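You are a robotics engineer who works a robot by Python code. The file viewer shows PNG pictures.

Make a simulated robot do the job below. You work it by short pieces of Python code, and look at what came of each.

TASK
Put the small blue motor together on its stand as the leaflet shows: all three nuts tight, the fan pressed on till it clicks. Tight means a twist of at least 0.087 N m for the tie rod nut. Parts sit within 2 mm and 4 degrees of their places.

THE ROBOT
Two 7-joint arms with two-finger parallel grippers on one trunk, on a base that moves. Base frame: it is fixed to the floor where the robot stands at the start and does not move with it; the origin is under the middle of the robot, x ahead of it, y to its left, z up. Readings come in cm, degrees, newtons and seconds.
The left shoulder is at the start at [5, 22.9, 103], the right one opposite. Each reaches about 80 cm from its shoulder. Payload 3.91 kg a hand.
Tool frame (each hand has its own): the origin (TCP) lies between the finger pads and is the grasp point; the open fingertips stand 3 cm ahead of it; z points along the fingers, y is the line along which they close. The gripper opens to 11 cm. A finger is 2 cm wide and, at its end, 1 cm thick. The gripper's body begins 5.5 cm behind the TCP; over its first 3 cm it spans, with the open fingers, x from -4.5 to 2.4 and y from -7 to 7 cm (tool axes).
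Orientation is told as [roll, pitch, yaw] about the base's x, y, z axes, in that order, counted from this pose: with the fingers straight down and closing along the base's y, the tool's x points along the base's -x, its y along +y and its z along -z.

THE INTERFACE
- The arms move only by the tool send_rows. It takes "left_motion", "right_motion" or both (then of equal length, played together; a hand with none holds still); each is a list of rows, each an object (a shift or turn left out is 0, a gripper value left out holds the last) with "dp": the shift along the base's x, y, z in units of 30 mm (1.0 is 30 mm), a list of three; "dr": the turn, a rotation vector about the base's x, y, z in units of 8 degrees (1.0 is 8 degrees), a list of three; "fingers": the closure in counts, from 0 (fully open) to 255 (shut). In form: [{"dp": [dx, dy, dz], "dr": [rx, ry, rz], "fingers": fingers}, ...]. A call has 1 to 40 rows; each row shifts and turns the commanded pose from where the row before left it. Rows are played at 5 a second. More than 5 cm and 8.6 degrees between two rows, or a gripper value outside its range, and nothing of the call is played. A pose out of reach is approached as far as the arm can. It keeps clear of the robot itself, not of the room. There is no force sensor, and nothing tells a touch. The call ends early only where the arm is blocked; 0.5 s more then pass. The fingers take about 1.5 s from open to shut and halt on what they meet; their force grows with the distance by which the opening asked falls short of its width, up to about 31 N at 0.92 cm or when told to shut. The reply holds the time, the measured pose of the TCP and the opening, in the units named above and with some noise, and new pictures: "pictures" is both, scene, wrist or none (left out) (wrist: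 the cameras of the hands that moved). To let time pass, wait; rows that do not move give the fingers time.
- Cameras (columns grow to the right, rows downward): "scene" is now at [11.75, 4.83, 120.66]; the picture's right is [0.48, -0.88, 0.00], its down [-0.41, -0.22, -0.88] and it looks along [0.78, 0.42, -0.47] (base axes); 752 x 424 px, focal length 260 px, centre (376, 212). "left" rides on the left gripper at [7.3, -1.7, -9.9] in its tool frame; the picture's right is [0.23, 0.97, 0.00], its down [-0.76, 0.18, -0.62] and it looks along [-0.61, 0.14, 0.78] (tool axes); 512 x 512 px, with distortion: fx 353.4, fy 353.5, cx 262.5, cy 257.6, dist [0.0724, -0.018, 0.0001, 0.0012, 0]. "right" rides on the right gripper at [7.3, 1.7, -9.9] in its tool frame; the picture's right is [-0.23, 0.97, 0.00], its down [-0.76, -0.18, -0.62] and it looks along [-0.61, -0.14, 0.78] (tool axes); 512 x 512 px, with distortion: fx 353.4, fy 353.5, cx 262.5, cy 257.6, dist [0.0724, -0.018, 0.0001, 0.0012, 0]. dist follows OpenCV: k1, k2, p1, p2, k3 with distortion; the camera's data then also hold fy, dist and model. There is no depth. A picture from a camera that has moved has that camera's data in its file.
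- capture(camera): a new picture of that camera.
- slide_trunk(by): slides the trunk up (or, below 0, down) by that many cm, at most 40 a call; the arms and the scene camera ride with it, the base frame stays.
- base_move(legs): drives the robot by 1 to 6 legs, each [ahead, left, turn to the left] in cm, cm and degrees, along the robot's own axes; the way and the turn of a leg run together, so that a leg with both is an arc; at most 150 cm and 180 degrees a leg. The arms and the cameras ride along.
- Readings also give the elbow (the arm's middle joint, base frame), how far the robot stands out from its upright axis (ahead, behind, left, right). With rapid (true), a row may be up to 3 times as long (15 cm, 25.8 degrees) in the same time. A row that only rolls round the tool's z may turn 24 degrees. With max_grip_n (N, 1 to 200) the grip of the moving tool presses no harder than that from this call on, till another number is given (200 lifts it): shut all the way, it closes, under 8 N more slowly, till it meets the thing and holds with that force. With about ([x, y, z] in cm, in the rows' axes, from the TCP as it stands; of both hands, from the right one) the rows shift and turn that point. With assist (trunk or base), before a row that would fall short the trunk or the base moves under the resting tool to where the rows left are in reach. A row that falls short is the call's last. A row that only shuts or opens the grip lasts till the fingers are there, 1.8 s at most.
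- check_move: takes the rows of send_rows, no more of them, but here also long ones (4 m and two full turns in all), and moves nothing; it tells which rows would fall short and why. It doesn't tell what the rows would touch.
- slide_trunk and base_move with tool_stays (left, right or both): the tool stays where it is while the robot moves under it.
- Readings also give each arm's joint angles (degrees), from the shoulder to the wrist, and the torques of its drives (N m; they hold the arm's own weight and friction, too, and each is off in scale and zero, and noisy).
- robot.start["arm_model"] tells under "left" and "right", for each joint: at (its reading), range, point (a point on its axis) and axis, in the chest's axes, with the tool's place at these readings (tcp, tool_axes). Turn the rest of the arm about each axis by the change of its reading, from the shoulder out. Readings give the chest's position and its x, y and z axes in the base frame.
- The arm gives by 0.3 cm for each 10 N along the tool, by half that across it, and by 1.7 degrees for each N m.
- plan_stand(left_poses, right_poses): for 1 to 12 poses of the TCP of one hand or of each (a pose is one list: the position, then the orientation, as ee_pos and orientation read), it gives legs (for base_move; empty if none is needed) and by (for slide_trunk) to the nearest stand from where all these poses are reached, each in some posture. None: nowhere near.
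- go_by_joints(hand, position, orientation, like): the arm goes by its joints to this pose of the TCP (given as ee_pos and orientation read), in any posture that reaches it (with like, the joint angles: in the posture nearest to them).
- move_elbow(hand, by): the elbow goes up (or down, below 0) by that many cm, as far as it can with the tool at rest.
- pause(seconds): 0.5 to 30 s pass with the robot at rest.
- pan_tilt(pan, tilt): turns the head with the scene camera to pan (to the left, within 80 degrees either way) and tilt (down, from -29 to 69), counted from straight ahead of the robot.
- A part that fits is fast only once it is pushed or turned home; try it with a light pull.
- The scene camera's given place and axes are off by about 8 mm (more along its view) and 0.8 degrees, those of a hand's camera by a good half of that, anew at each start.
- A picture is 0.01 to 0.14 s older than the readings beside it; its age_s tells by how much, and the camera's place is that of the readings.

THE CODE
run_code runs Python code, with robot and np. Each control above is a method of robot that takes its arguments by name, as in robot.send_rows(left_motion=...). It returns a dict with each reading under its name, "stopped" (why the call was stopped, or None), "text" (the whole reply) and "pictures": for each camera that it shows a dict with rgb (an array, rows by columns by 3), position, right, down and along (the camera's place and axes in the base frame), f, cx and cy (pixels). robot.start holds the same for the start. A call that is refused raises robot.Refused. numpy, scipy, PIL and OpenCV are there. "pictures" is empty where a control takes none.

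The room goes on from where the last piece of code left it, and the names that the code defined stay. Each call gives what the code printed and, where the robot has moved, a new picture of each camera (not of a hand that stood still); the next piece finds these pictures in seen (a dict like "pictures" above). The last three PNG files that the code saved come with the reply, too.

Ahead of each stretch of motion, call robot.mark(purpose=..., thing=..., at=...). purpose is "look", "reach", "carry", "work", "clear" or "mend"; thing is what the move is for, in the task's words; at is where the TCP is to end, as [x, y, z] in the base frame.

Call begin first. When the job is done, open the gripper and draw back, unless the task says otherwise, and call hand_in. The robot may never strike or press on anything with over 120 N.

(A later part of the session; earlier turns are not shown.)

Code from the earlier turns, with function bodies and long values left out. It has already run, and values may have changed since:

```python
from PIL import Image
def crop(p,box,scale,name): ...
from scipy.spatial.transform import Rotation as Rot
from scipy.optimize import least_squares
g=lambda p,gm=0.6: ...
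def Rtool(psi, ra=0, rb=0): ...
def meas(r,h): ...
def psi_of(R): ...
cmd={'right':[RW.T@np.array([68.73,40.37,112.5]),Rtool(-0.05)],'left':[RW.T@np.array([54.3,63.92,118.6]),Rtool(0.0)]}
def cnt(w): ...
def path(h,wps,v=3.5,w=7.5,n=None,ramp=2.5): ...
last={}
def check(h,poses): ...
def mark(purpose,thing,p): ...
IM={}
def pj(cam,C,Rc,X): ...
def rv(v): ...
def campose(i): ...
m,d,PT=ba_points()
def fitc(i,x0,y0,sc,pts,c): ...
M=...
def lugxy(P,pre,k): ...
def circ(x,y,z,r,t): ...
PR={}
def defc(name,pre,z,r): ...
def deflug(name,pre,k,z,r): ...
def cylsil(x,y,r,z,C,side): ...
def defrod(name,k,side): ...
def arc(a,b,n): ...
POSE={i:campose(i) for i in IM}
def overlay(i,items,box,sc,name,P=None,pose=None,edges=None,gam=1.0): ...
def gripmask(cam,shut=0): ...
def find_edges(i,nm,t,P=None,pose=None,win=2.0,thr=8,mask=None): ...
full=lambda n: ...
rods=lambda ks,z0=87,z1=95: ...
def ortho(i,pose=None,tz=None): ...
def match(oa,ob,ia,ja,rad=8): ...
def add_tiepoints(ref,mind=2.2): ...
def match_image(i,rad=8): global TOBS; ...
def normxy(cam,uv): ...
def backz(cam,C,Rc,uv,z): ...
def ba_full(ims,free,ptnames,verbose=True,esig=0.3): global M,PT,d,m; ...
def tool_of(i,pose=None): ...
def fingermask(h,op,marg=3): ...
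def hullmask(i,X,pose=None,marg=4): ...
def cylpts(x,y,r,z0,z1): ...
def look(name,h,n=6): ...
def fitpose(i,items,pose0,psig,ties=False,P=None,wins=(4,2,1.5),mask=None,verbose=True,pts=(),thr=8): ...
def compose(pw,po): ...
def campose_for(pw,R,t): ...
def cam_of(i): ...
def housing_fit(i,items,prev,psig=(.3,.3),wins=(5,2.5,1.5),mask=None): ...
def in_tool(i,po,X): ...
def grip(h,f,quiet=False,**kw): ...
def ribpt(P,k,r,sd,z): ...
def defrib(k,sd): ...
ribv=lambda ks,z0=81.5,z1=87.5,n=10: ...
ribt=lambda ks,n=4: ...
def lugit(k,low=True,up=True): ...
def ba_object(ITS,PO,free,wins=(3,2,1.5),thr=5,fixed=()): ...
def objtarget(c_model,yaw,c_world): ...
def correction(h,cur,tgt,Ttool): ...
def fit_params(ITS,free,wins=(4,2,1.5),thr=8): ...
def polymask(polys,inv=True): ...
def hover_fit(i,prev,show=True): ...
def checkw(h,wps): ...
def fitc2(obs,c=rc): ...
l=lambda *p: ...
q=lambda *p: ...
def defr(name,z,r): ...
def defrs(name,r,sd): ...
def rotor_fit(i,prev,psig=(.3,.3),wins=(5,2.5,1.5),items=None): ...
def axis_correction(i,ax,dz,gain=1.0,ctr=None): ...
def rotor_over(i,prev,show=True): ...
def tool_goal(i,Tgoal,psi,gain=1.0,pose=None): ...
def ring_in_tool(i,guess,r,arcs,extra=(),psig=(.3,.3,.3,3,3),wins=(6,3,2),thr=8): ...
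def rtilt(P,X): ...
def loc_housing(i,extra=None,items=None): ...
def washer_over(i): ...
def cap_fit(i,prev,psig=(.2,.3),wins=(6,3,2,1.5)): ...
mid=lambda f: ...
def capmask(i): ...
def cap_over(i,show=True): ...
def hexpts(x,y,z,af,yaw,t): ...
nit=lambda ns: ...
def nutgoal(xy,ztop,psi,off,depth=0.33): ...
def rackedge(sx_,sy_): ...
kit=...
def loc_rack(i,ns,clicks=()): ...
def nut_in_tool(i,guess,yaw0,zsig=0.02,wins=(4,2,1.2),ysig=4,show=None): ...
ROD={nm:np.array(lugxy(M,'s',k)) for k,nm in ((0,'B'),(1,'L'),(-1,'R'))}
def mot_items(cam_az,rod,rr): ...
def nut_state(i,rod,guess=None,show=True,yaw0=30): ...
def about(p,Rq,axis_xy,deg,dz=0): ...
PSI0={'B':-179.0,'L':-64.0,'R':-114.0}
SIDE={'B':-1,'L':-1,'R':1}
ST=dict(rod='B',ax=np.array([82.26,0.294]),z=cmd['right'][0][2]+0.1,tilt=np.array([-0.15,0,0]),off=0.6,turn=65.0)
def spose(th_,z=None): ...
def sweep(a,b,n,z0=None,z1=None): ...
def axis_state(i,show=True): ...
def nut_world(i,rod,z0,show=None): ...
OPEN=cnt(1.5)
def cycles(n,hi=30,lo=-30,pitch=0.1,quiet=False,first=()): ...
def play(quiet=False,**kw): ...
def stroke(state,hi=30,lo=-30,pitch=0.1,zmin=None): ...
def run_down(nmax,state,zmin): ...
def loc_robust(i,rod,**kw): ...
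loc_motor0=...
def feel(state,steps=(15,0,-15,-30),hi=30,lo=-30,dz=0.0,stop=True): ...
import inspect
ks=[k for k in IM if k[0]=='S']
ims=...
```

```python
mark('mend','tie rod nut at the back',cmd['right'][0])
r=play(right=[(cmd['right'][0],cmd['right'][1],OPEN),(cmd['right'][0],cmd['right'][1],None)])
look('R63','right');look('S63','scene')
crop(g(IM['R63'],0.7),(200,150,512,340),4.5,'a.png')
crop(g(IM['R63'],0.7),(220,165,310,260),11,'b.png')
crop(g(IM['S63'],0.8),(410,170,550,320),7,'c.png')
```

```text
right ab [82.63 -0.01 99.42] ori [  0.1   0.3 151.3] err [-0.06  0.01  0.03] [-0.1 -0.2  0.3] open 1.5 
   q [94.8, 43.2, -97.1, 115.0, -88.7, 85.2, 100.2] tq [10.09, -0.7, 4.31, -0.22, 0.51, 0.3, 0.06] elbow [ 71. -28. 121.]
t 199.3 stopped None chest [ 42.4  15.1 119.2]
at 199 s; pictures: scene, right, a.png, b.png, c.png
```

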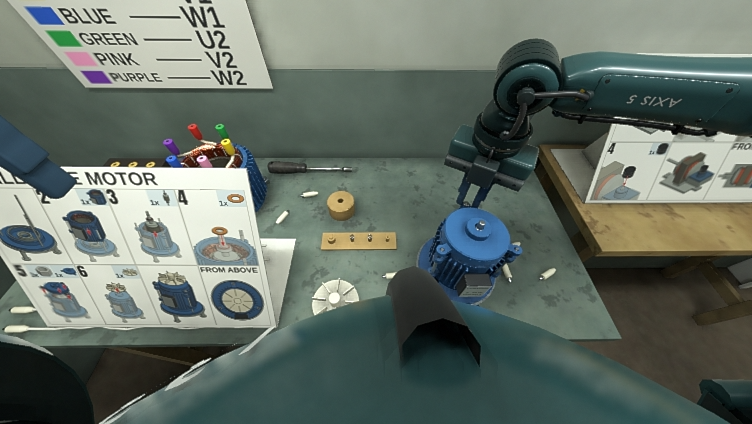

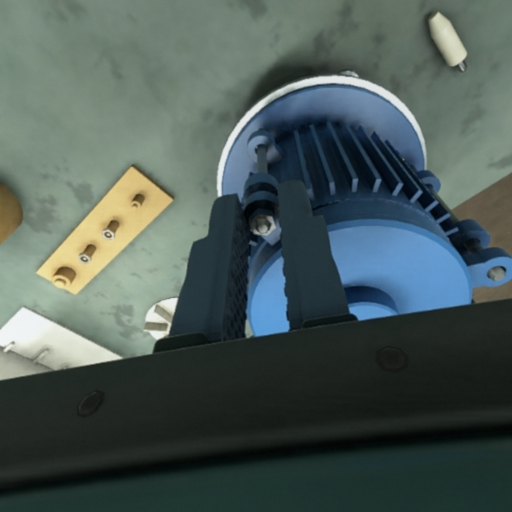

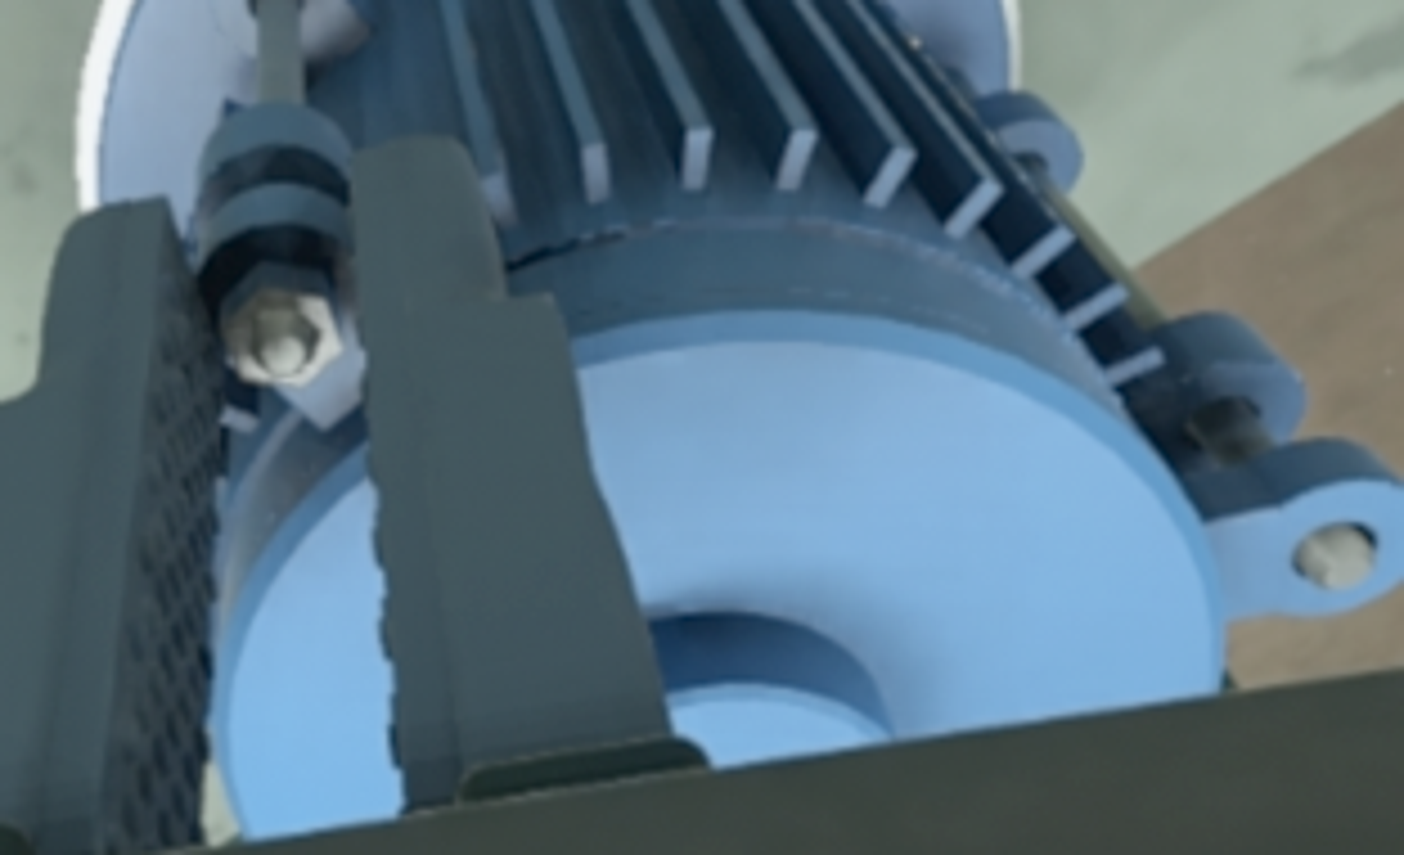

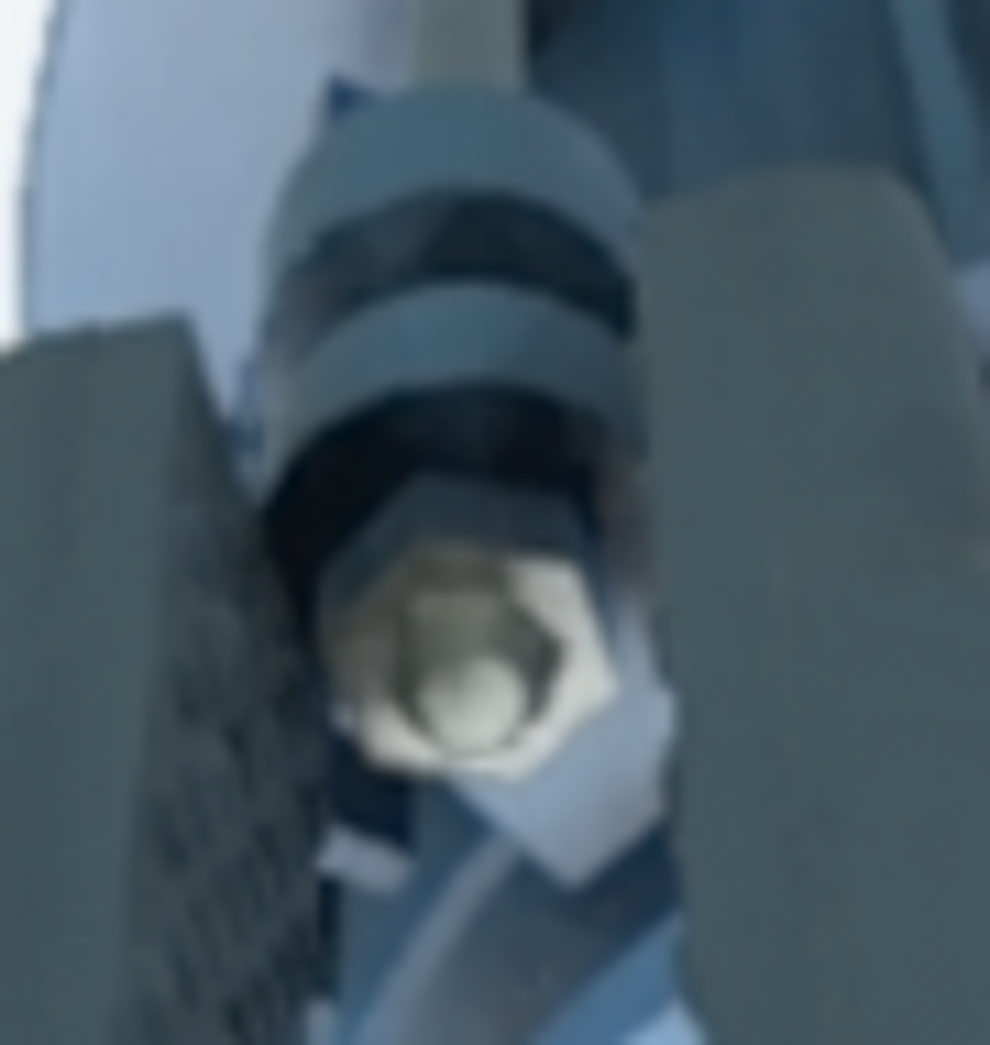

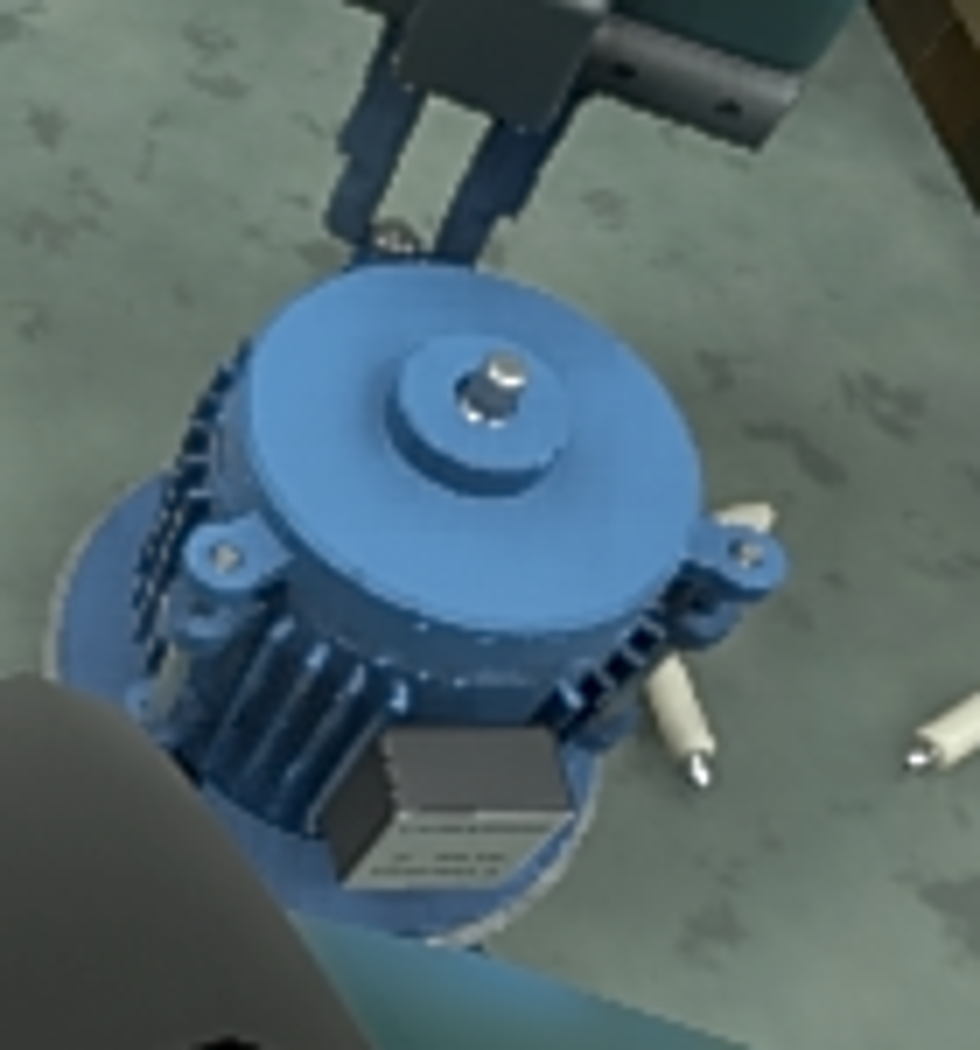

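```python
def loc_house(i,rod,show=None):
    global mot_items
    keep=mot_items
    def mi(az,rod,rr): return [x for x in keep(az,rod,rr) if not x[0].startswith('c')]
    mot_items=mi
    try:
        best=None;d0=d.get(i,np.zeros(6)).copy()
        import io,contextlib
        for sh in ([0,0,0],[.12,0,0],[-.12,0,0],[0,.12,0],[0,-.12,0],[0,0,.2],[0,0,-.2]):
            d[i]=d0+np.r_[sh,0,0,0]
            with contextlib.redirect_stdout(io.StringIO()): loc_motor0(i,rod,ties=False,wins=(4,3,2,1.5))
            sc=sum((abs(e['off'])<0.5).sum() for e in last['es'])
            if best is None or sc>best[0]: best=(sc,POSE[i])
        d[i]=d0;p0=campose(i);d[i]=np.r_[p0[1].T@(best[1][0]-p0[0]),0,0,0]
        return loc_motor0(i,rod,wins=(2.5,2,2,1.5),show=show)
    finally: mot_items=keep
def cap_fit(i,x0=None,show=None,wins=(6,4,2,1.5),box=(200,150,512,340),sc=4.5):
    C,Rc=POSE[i];x=np.zeros(6) if x0 is None else np.array(x0,float);c0=np.array([M['cx'],M['cy'],M['hz']])
    tf=lambda x,X:(X-c0)@rv(x[3:]).T+c0+x[:3]
    its=[('ct',full(180)),('cb',full(60))]+[('cU'+k,arc(-100,100,24)) for k in 'BLR']+[('cu'+k,full(16)) for k in 'BLR' if k!=ST['rod']]
    for nm,t in its: PR['T'+nm]=(lambda nm:lambda P,t,C:tf(P['X'],PR[nm](M,t,C)))(nm)
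    for win in wins:
        es=[e for e in (find_edges(i,'T'+nm,t,P={'X':x},win=win,thr=6) for nm,t in its) if len(e['t'])]
        def f(x): return np.r_[np.concatenate([((pj(IM[i]['cam'],C,Rc,PR[e['nm']]({'X':x},e['t'],C))-e['uv'])*e['n']).sum(1) for e in es])/0.3,x/[.1,.1,.3,3,3,1]]
        q=least_squares(f,x,loss='cauchy' if win<3 else 'soft_l1',f_scale=1.5);x=q.x
    print(i,'cap',x.round(3),'n',len(q.fun)-6,'mad',round(np.median(abs(q.fun))*.44,2),'lug lifts',{k:round(float(tf(x,np.array([[*ROD[k],M['clz']]]))[0,2]-M['clz']),3) for k in 'BLR'})
    if show: overlay(i,[('T'+nm,t) for nm,t in its],box,sc,show,P={'X':x},edges=es,gam=0.7)
    return x
for i in ['R58','R60','R63']:
    T,Rr=loc_house(i,'B',show='c.png' if i=='R63' else None);print(T.round(3),psi_of(Rr).round(2),IM[i]['tcp'][0].round(2))
    cap_fit(i,x0=[0.05,0,0.27,0,3,0] if i=='R63' else None,show='a.png' if i=='R63' else None)
nut_world('R63','B',96.5,show='b.png');nut_world('R58','B',96.6)
```

```text
R58 edges 171 0.3 ties 14 0.18 dx [-0.003  0.029  0.021 -0.031  0.018  0.08 ] sd [0.008 0.012 0.01  0.028 0.019 0.025]
[82.797 -0.17  99.479] [ -0.07  -0.01 150.85] [82.57 -0.05 99.55]
R58 cap [-0.016  0.026  0.031  0.085  0.206 -0.2  ] n 117 mad 0.16 lug lifts {'B': 0.008, 'L': 0.049, 'R': 0.032}
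R60 edges 172 0.33 ties 17 0.23 dx [-0.016  0.028  0.007 -0.05   0.093 -0.052] sd [0.008 0.012 0.01  0.028 0.019 0.025]
[82.769 -0.054 99.306] [ -0.07   0.1  151.67] [82.84  0.14 99.46]
R60 cap [-0.195 -0.109 -0.535 -3.385 -1.217 -0.11 ] n 95 mad 0.33 lug lifts {'B': -0.409, 'L': -0.938, 'R': -0.249}
R63 edges 165 0.33 ties 14 0.18 dx [-0.024  0.02   0.003 -0.027 -0.122  0.068] sd [0.009 0.012 0.011 0.029 0.02  0.026]
[82.711 -0.168 99.292] [  0.12   0.33 151.1 ] [82.63 -0.01 99.42]
R63 cap [-0.008 -0.016  0.306  0.084  3.37   0.116] n 99 mad 0.14 lug lifts {'B': -0.071, 'L': 0.478, 'R': 0.448}
nut top 96.527 gap over lug -0.003 flats 5.1 n 21 mad 0.19
nut top 96.704 gap over lug 0.174 flats 3.4 n 21 mad 0.18
at 199 s; pictures: c.png, a.png, b.png
```

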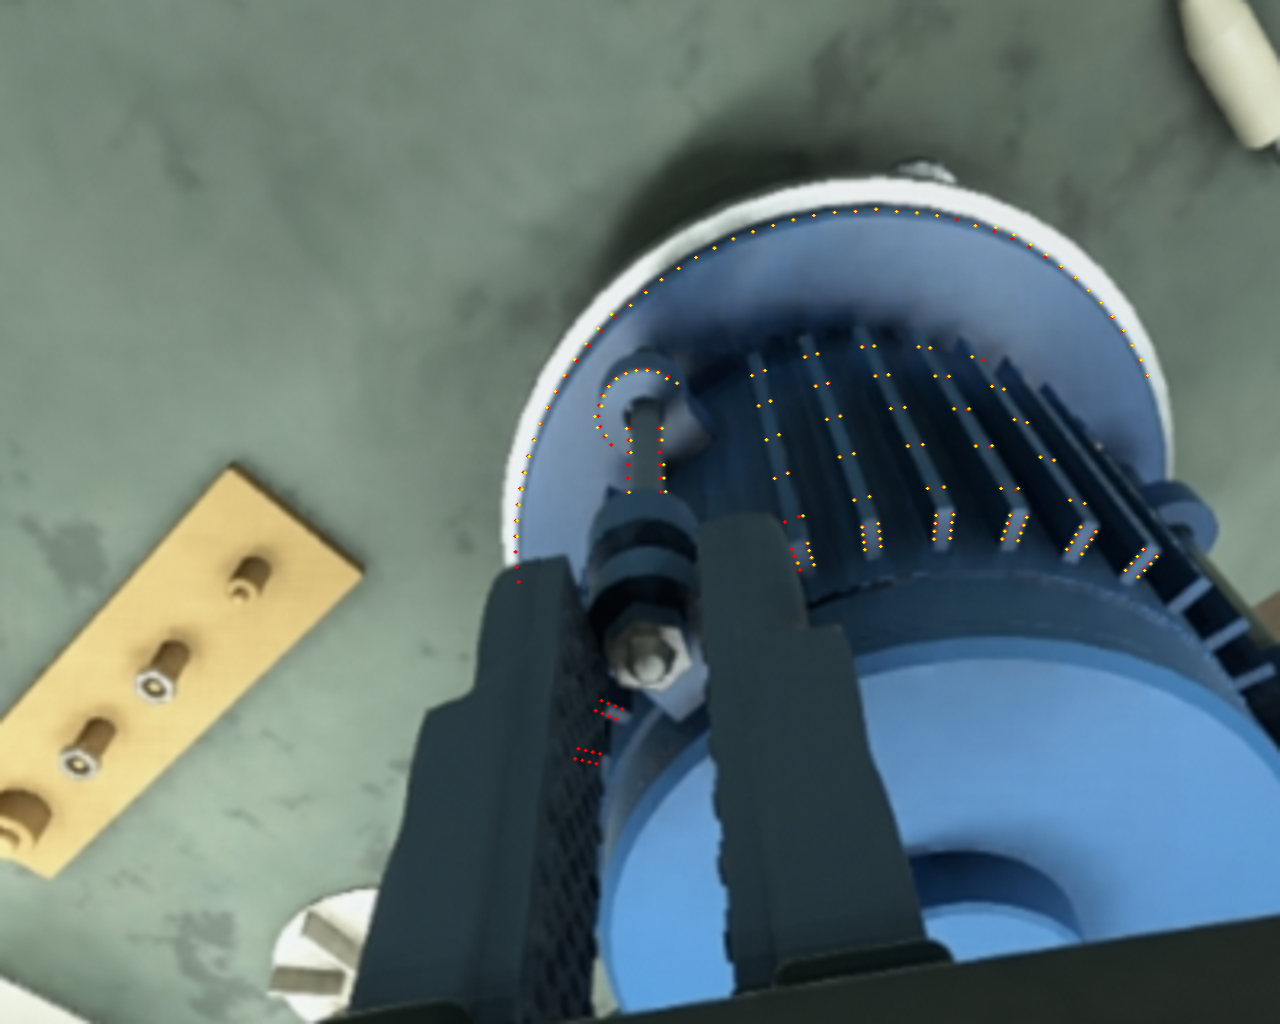

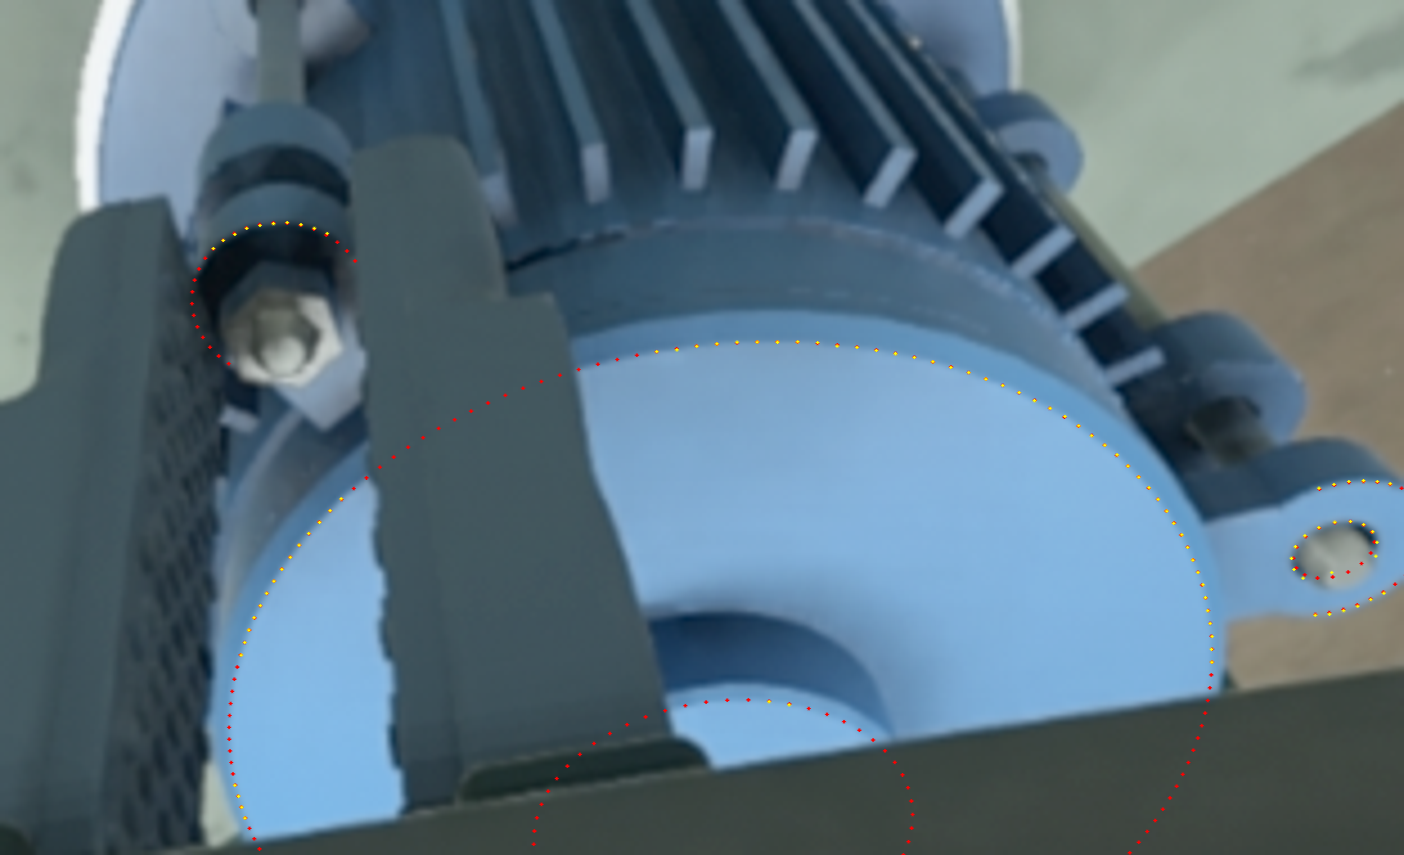

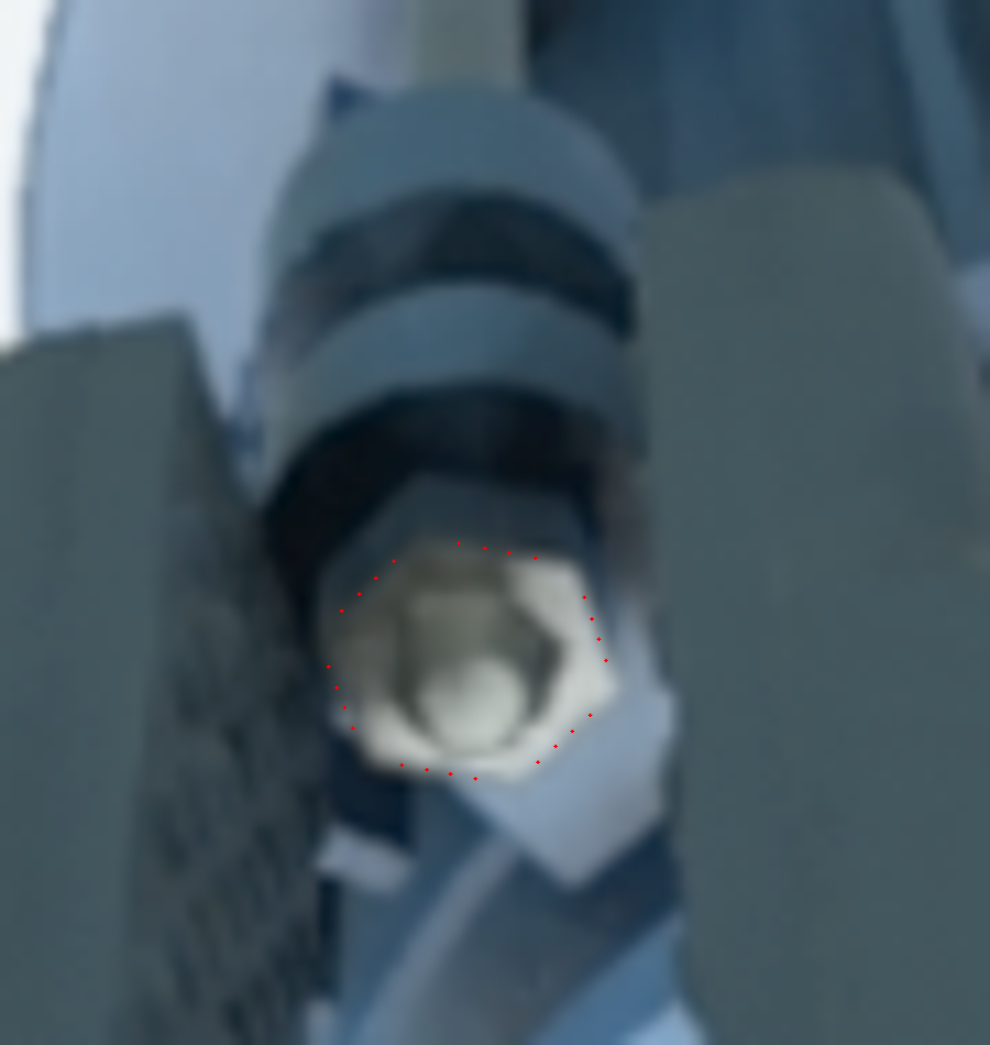

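```python
for i in ['R53','R54','R55','R56','R57','R58','R59','R60','R62','R63']:
    if i in('R59','R62'): loc_house(i,'B')
    T,Rr=tool_of(i);a=Rr.T@(np.r_[ROD['B'],T[2]-2.7]-T);c,Rc_=IM[i]['cmd']
    tip=T+Rr@[0,0,2.7];ctip=c+Rc_@[0,0,2.7]
    print(i,'psi',psi_of(Rr).round(1),'axis in tool',a.round(3),'true-cmd tip',(tip-ctip).round(3),'cmd axis',(c+Rc_@[-.58,-.03,0])[:2].round(3),'open',IM[i]['open'])
```

```text
R53 psi [   0.    -0.2 -140.5] axis in tool [-0.677 -0.042  2.703] true-cmd tip [ 0.082  0.04  -0.14 ] cmd axis [82.276  0.307] open 1.52
R54 psi [  -0.    -0.2 -140.9] axis in tool [-0.603  0.016  2.702] true-cmd tip [ 0.031  0.055 -0.189] cmd axis [82.236  0.287] open 1.52
R55 psi [   0.     0.2 -131.9] axis in tool [-0.788 -0.016  2.698] true-cmd tip [ 0.159  0.151 -0.219] cmd axis [82.247  0.304] open 1.52
R56 psi [   0.2    0.1 -148.8] axis in tool [-0.646 -0.048  2.699] true-cmd tip [ 0.123  0.036 -0.267] cmd axis [82.22   0.274] open 1.52
R57 psi [   0.    -0.  -148.7] axis in tool [-0.598 -0.04   2.7  ] true-cmd tip [ 0.098  0.039 -0.221] cmd axis [82.2    0.254] open 1.52
R58 psi [ -0.1  -0.  150.9] axis in tool [-0.673 -0.139  2.7  ] true-cmd tip [ 0.105 -0.106 -0.128] cmd axis [82.2    0.254] open 1.52
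R59 edges 170 0.29 ties 16 0.21 dx [-0.001  0.038  0.024 -0.081  0.007 -0.012] sd [0.008 0.012 0.01  0.029 0.018 0.022]
R59 psi [ -0.2   0.1 151.2] axis in tool [-0.609 -0.043  2.699] true-cmd tip [ 0.099  0.013 -0.155] cmd axis [82.2    0.254] open 0.92
R60 psi [ -0.1   0.1 151.7] axis in tool [-0.597 -0.06   2.699] true-cmd tip [ 0.092 -0.023 -0.084] cmd axis [82.19   0.284] open 0.92
R62 edges 156 0.35 ties 16 0.26 dx [-0.02   0.029  0.027  0.054 -0.038  0.032] sd [0.009 0.013 0.011 0.03  0.021 0.026]
R62 psi [ -0.1   0.7 151.5] axis in tool [-1.043 -0.06   2.687] true-cmd tip [ 0.484 -0.237 -0.116] cmd axis [82.19   0.284] open 0.91
R63 psi [  0.1   0.3 151.1] axis in tool [-0.612 -0.191  2.696] true-cmd tip [ 0.039 -0.15  -0.098] cmd axis [82.19   0.284] open 1.5
at 199 s; pictures: none, as the robot has not moved
```

```python
def spose(th_,z=None):
    R=rv(ST['tilt'])@Rtool(PSI0[ST['rod']]+th_);o=Rtool(PSI0[ST['rod']]+th_)@np.array([SIDE[ST['rod']]*ST['off'],-0.03,0])
    return np.r_[ST['ax']-o[:2]+ST.get('clo',np.zeros(2))*(30-th_)/60,ST['z'] if z is None else z],R
ST['clo']=np.array([0.0,0.09])
def unstroke(hi=30,lo=-30):
    rows=[(*spose(lo),255)]+sweep(lo,hi,4,ST['z'],ST['z']+0.0167);ST['z']+=0.0167
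    r=play(right=rows,rapid=True,quiet=True);p,R=meas(r,'right')
    print('open',r['right_opening'],'tq',r['right_joint torques'][4:],'err',(p-cmd['right'][0]).round(2),'psi err',round(Rot.from_matrix(R@cmd['right'][1].T).as_rotvec(degrees=True)[2],2))
    ok=np.linalg.norm((p-cmd['right'][0])[:2])<0.3 and not r['stopped']
    play(right=[(*spose(hi),OPEN)]+sweep(hi,lo,3)+[(*spose(lo),None)],rapid=True,quiet=True)
    return ok
mark('mend','tie rod nut at the back',spose(-30)[0])
play(right=[(*spose(-30),None)],quiet=True)
for k in range(3):
    if not unstroke(): break
look('R64','right');T,Rr=loc_house('R64','B');print((Rr.T@(np.r_[ROD['B'],T[2]-2.7]-T)).round(3),(T+Rr@[0,0,3])[2])
crop(g(IM['R64'],0.7),(200,150,512,340),4.5,'a.png')
cap_fit('R64',x0=[0,0,0.1,0,1,0],show='c.png');nut_world('R64','B',96.55,show='b.png')
```

```text
open 0.91 tq [0.14, 0.03, -0.06] err [-0.09 -0.01 -0.01] psi err 0.1
open 0.91 tq [0.46, 0.33, 0.05] err [0.05 0.02 0.05] psi err -0.4
open 0.9 tq [0.14, 0.13, -0.06] err [-0.06 -0.05 -0.08] psi err -0.9
R64 edges 170 0.33 ties 16 0.23 dx [-0.015  0.02   0.022 -0.031 -0.028  0.03 ] sd [0.008 0.012 0.01  0.028 0.018 0.023]
[-0.636 -0.092  2.695] 96.32126264556909
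R64 cap [-0.018  0.049  0.035  0.166  0.206  0.681] n 111 mad 0.17 lug lifts {'B': 0.012, 'L': 0.061, 'R': 0.027}
nut top 96.551 gap over lug 0.021 flats 57.1 n 21 mad 0.19
at 210 s; pictures: scene, a.png, c.png, b.png
```

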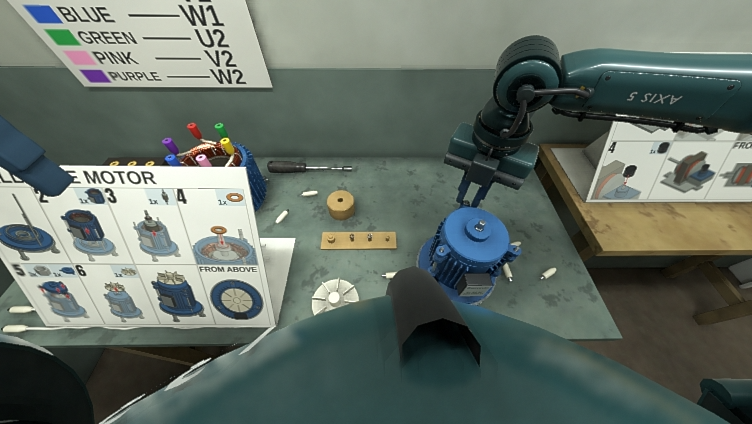

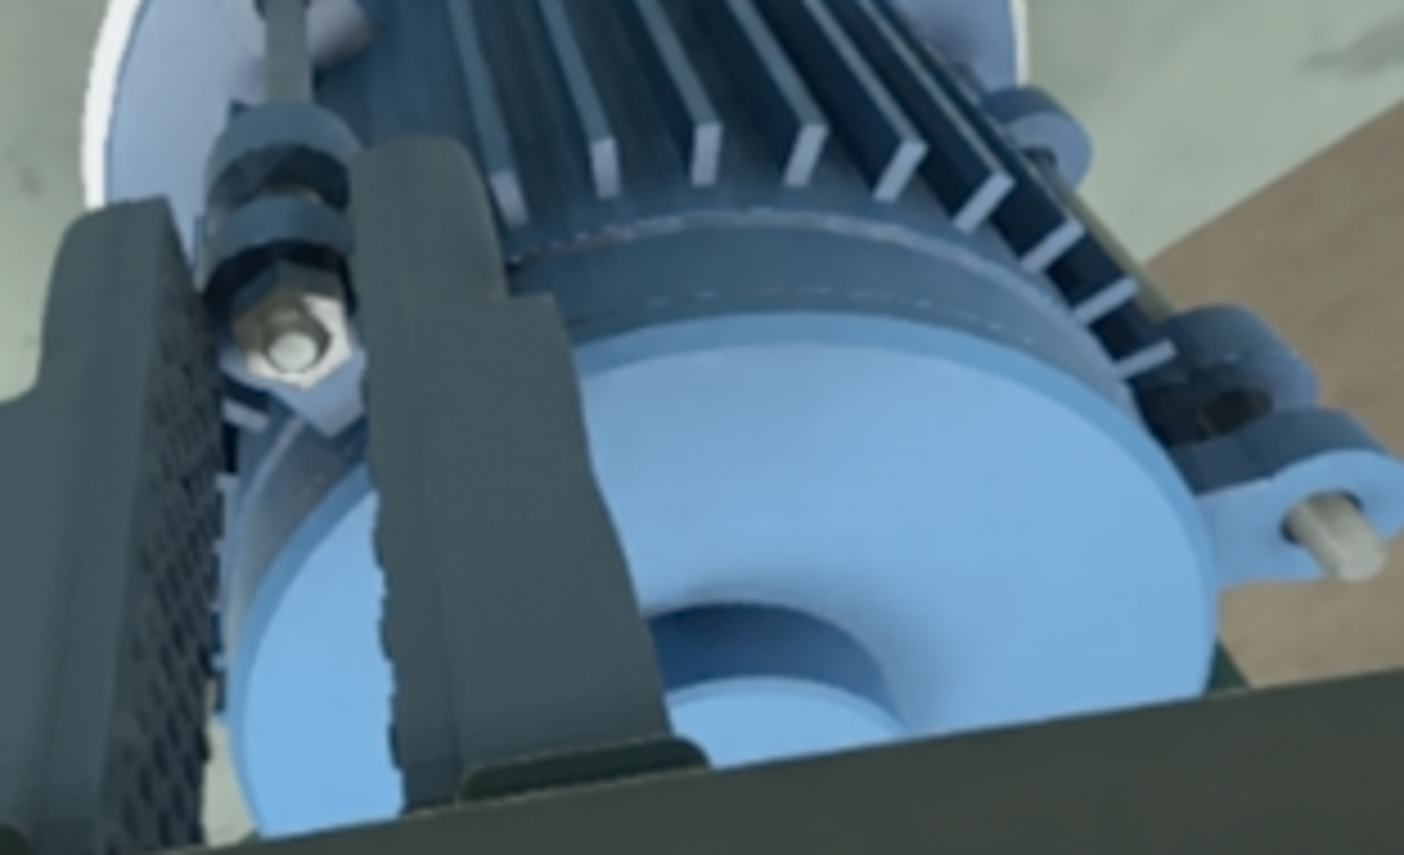

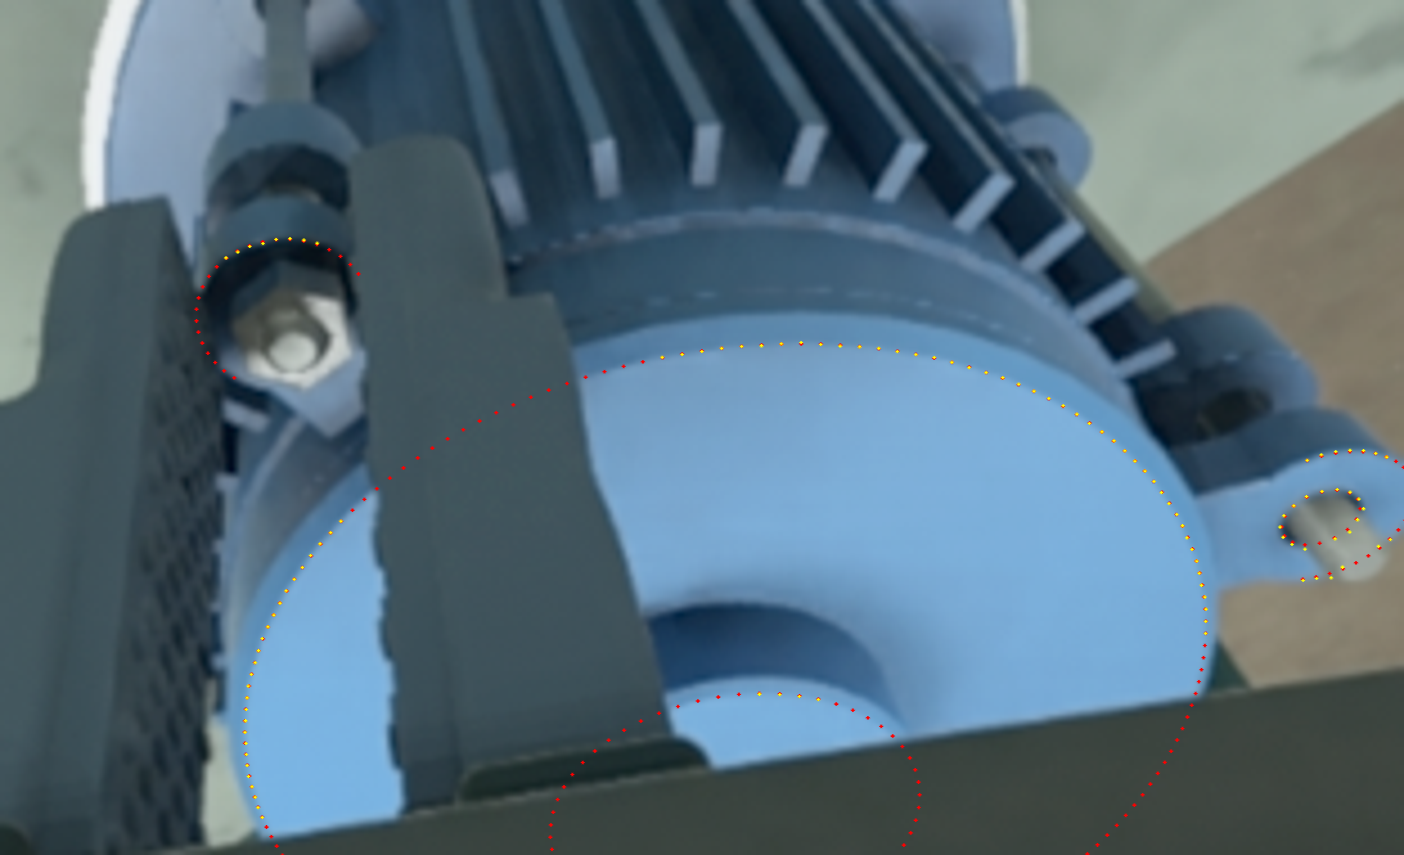

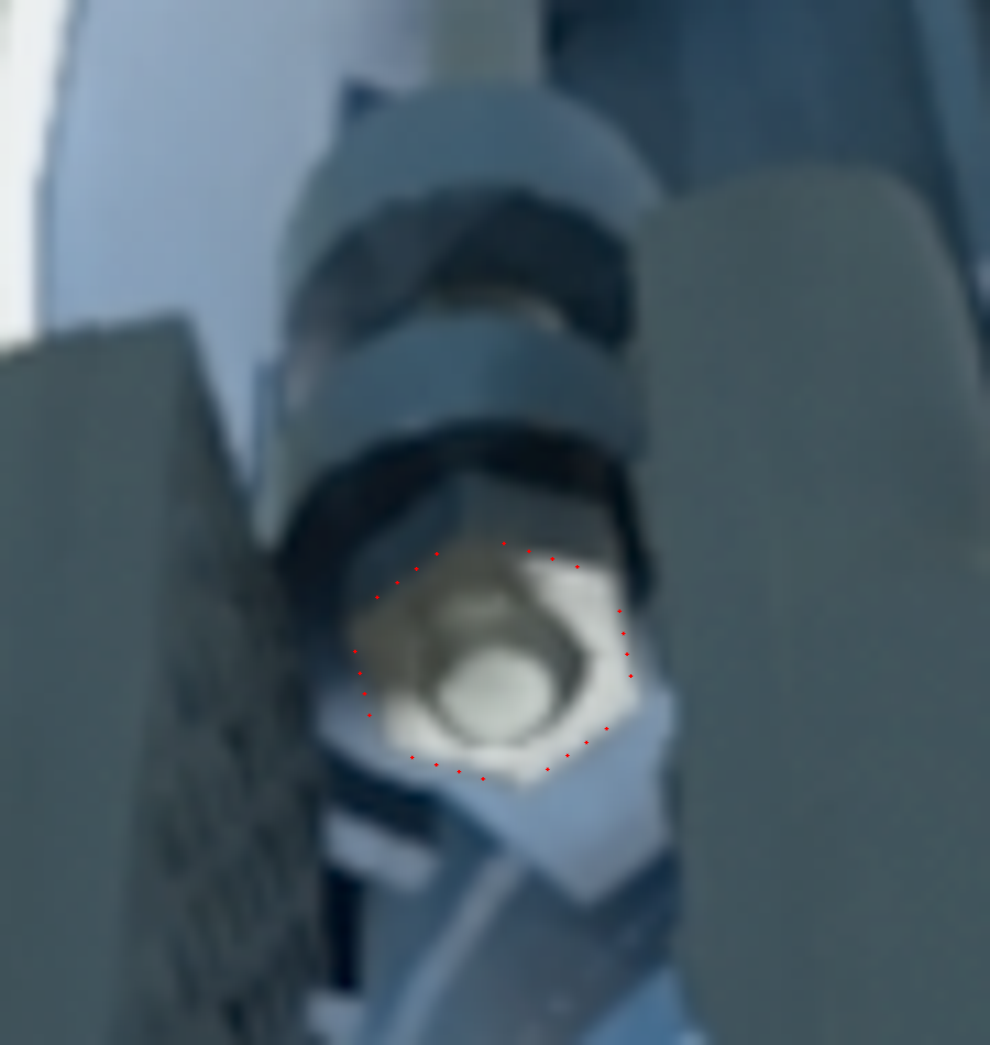

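```python
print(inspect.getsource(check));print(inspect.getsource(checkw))
TB=rv([-0.15,0,0])
n2=(M['n2x'],M['n2y']);ps=-119
G=nutgoal(n2,M['nz'],ps,-0.55);print(G)
c=cmd['right'][0]
wp=[(c+[0.1,0.1,1.6],TB@Rtool(153),None),(np.array([83.3,4,101.6]),TB@Rtool(175),None),(np.array([84.0,12,99]),TB@Rtool(210),cnt(2.0)),(G+[0,0,7],TB@Rtool(238),cnt(2.2)),(G+[0,0,2.2],TB@Rtool(ps),None)]
P1=path('right',wp,v=3.0);print(len(P1))
ST_B=dict(ST)
def hipose(rod,th_,z):
    R=Rtool(PSI0[rod]+th_);return np.r_[np.array(ROD[rod])-(R@[SIDE[rod]*0.58,-0.03,0])[:2],z],R
checkw('right',wp+[(G,Rtool(ps),None),(G+[0,0,10],Rtool(-90),None),(np.array([76,12,102]),Rtool(-50),None),(*hipose('L',30,102),None),(*hipose('L',30,99.5),None),(*hipose('L',-30,99.5),None)])
```

```text
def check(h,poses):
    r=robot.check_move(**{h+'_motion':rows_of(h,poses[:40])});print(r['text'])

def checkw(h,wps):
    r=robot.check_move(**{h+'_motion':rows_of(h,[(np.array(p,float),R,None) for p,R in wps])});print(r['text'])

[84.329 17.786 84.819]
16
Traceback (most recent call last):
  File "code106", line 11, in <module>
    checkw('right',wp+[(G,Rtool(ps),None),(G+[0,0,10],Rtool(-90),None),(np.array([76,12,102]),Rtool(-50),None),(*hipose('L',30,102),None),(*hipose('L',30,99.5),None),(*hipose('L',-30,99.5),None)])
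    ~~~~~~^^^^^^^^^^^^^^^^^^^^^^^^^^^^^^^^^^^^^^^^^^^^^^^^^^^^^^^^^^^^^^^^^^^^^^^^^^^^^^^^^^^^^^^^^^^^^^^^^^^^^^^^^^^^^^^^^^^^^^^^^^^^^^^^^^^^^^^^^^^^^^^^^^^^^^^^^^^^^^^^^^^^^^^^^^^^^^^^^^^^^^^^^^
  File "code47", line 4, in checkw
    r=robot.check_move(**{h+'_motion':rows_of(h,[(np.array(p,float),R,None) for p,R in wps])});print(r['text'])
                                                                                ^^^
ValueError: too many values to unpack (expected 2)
at 210 s; pictures: none, as the robot has not moved
```

```python
checkw('right',[w[:2] for w in wp]+[(G,Rtool(ps)),(G+[0,0,10],Rtool(-90)),(np.array([76,12,102]),Rtool(-50)),hipose('L',30,102),hipose('L',30,99.5),hipose('L',-30,99.5)])
print(hipose('L',30,99.5)[0],hipose('L',-30,99.5)[0])
```

```text
every row is in reach
[72.613  6.265 99.5  ] [73.147  6.492 99.5  ]
at 210 s; pictures: scene
```

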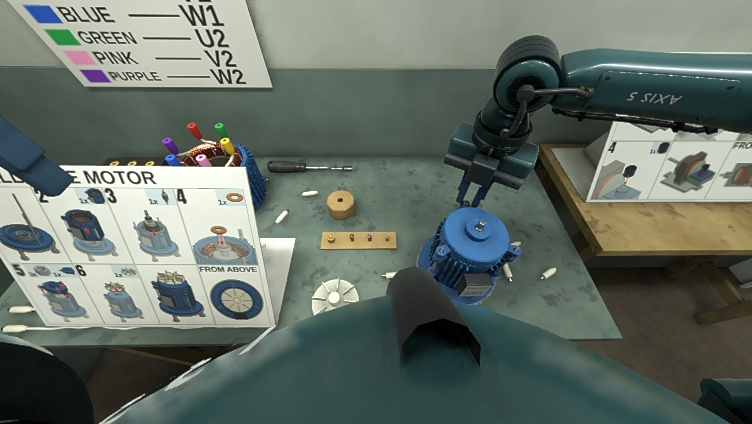

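```python
mark('reach','second tie rod nut',G)
r=play(right=P1)
look('R65','right');loc_rack('R65',['n2','n3']);T,Rr=tool_of('R65');print(T.round(3),psi_of(Rr).round(2),'goal',G.round(3))
overlay('R65',kit+nit(['n2','n3']),(130,60,400,300),4,'a.png',edges=last['es'])
```

```text
right ab [84.25 17.77 86.91] ori [   0.1   -0.2 -119. ] err [-0.08 -0.02 -0.11] [-0.1  0.   0. ] open 2.11 
   q [81.5, 8.4, -103.2, 87.7, -98.3, 75.6, 20.3] tq [13.75, -0.92, 5.96, 0.4, 0.18, 0.25, -0.01] elbow [ 78. -11. 113.]
t 213.3 stopped None chest [ 42.4  15.1 118.7]
R65 edges 113 0.21 ties 6 0.25 dx [-0.002  0.002 -0.006 -0.008  0.007  0.023] sd [0.015 0.013 0.011 0.044 0.043 0.027]
coarse [-0.003 -0.145 -0.039  0.008  0.013  0.079]
[84.396 17.765 86.721] [   0.28   -0.17 -119.16] goal [84.329 17.786 84.819]
at 213 s; pictures: scene, right, a.png
```

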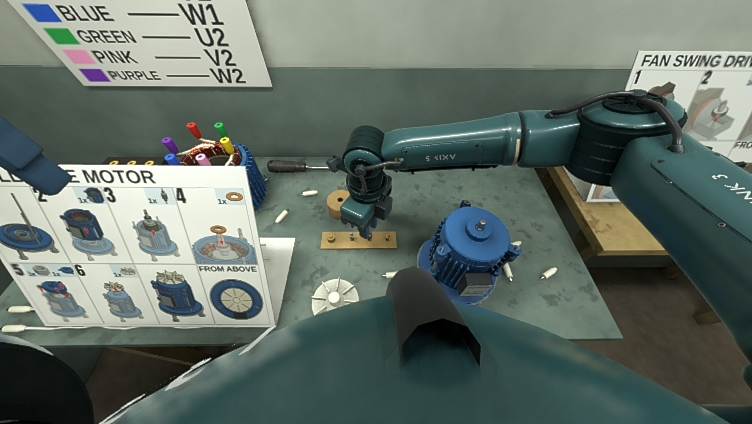

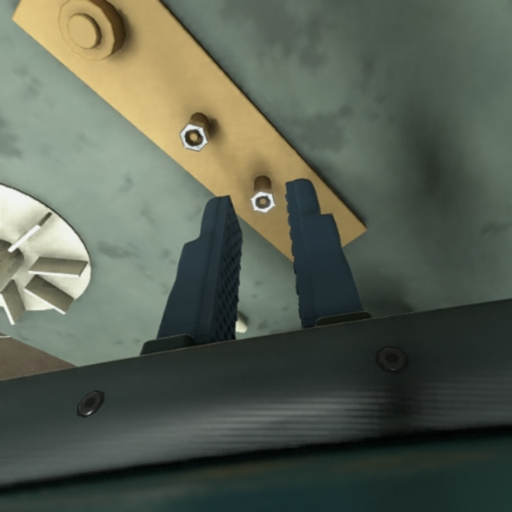

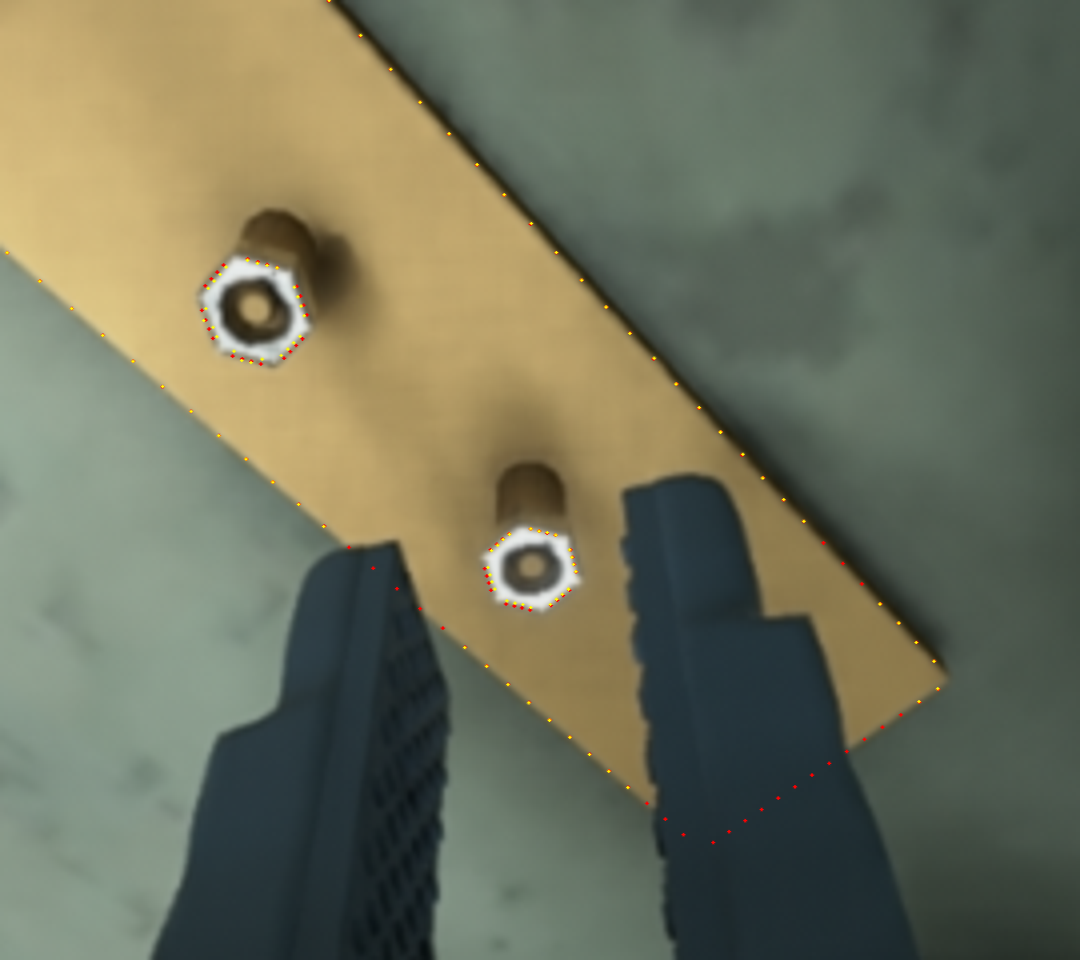

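```python
p,R=tool_goal('R65',G,ps);print(p)
r=play(right=path('right',[(p,R,cnt(1.7))],v=1.0))
look('R66','right');loc_rack('R66',['n2','n3']);T,Rr=tool_of('R66');print(T.round(3),psi_of(Rr).round(2),'goal',G.round(3),'nut in tool',(Rr.T@(np.r_[n2,M['nz']]-T)).round(3))
crop(g(IM['R66'],0.8),(220,165,310,260),11,'a.png')
```

```text
[84.262 17.807 85.118]
right ab [84.24 17.82 84.8 ] ori [   0.     0.2 -118.5] err [-0.03  0.01 -0.32] [ 0.  -0.3  0.3] open 1.71 
   q [80.0, 7.8, -105.3, 86.2, -99.3, 72.8, 19.6] tq [15.19, -0.8, 5.67, 0.58, 0.12, 0.12, 0.0] elbow [ 78. -10. 113.]
t 214.8 stopped None chest [ 42.3  15.1 118.8]
R66 edges 103 0.16 ties 5 0.88 dx [ 0.007 -0.018 -0.01  -0.041 -0.045 -0.022] sd [0.014 0.017 0.01  0.06  0.054 0.028]
coarse [-0.158 -0.08  -0.006  0.005  0.021 -0.044]
[84.314 17.794 84.685] [  -0.02    0.22 -118.78] goal [84.329 17.786 84.819] nut in tool [-0.56  -0.024  2.533]
at 215 s; pictures: scene, right, a.png
```

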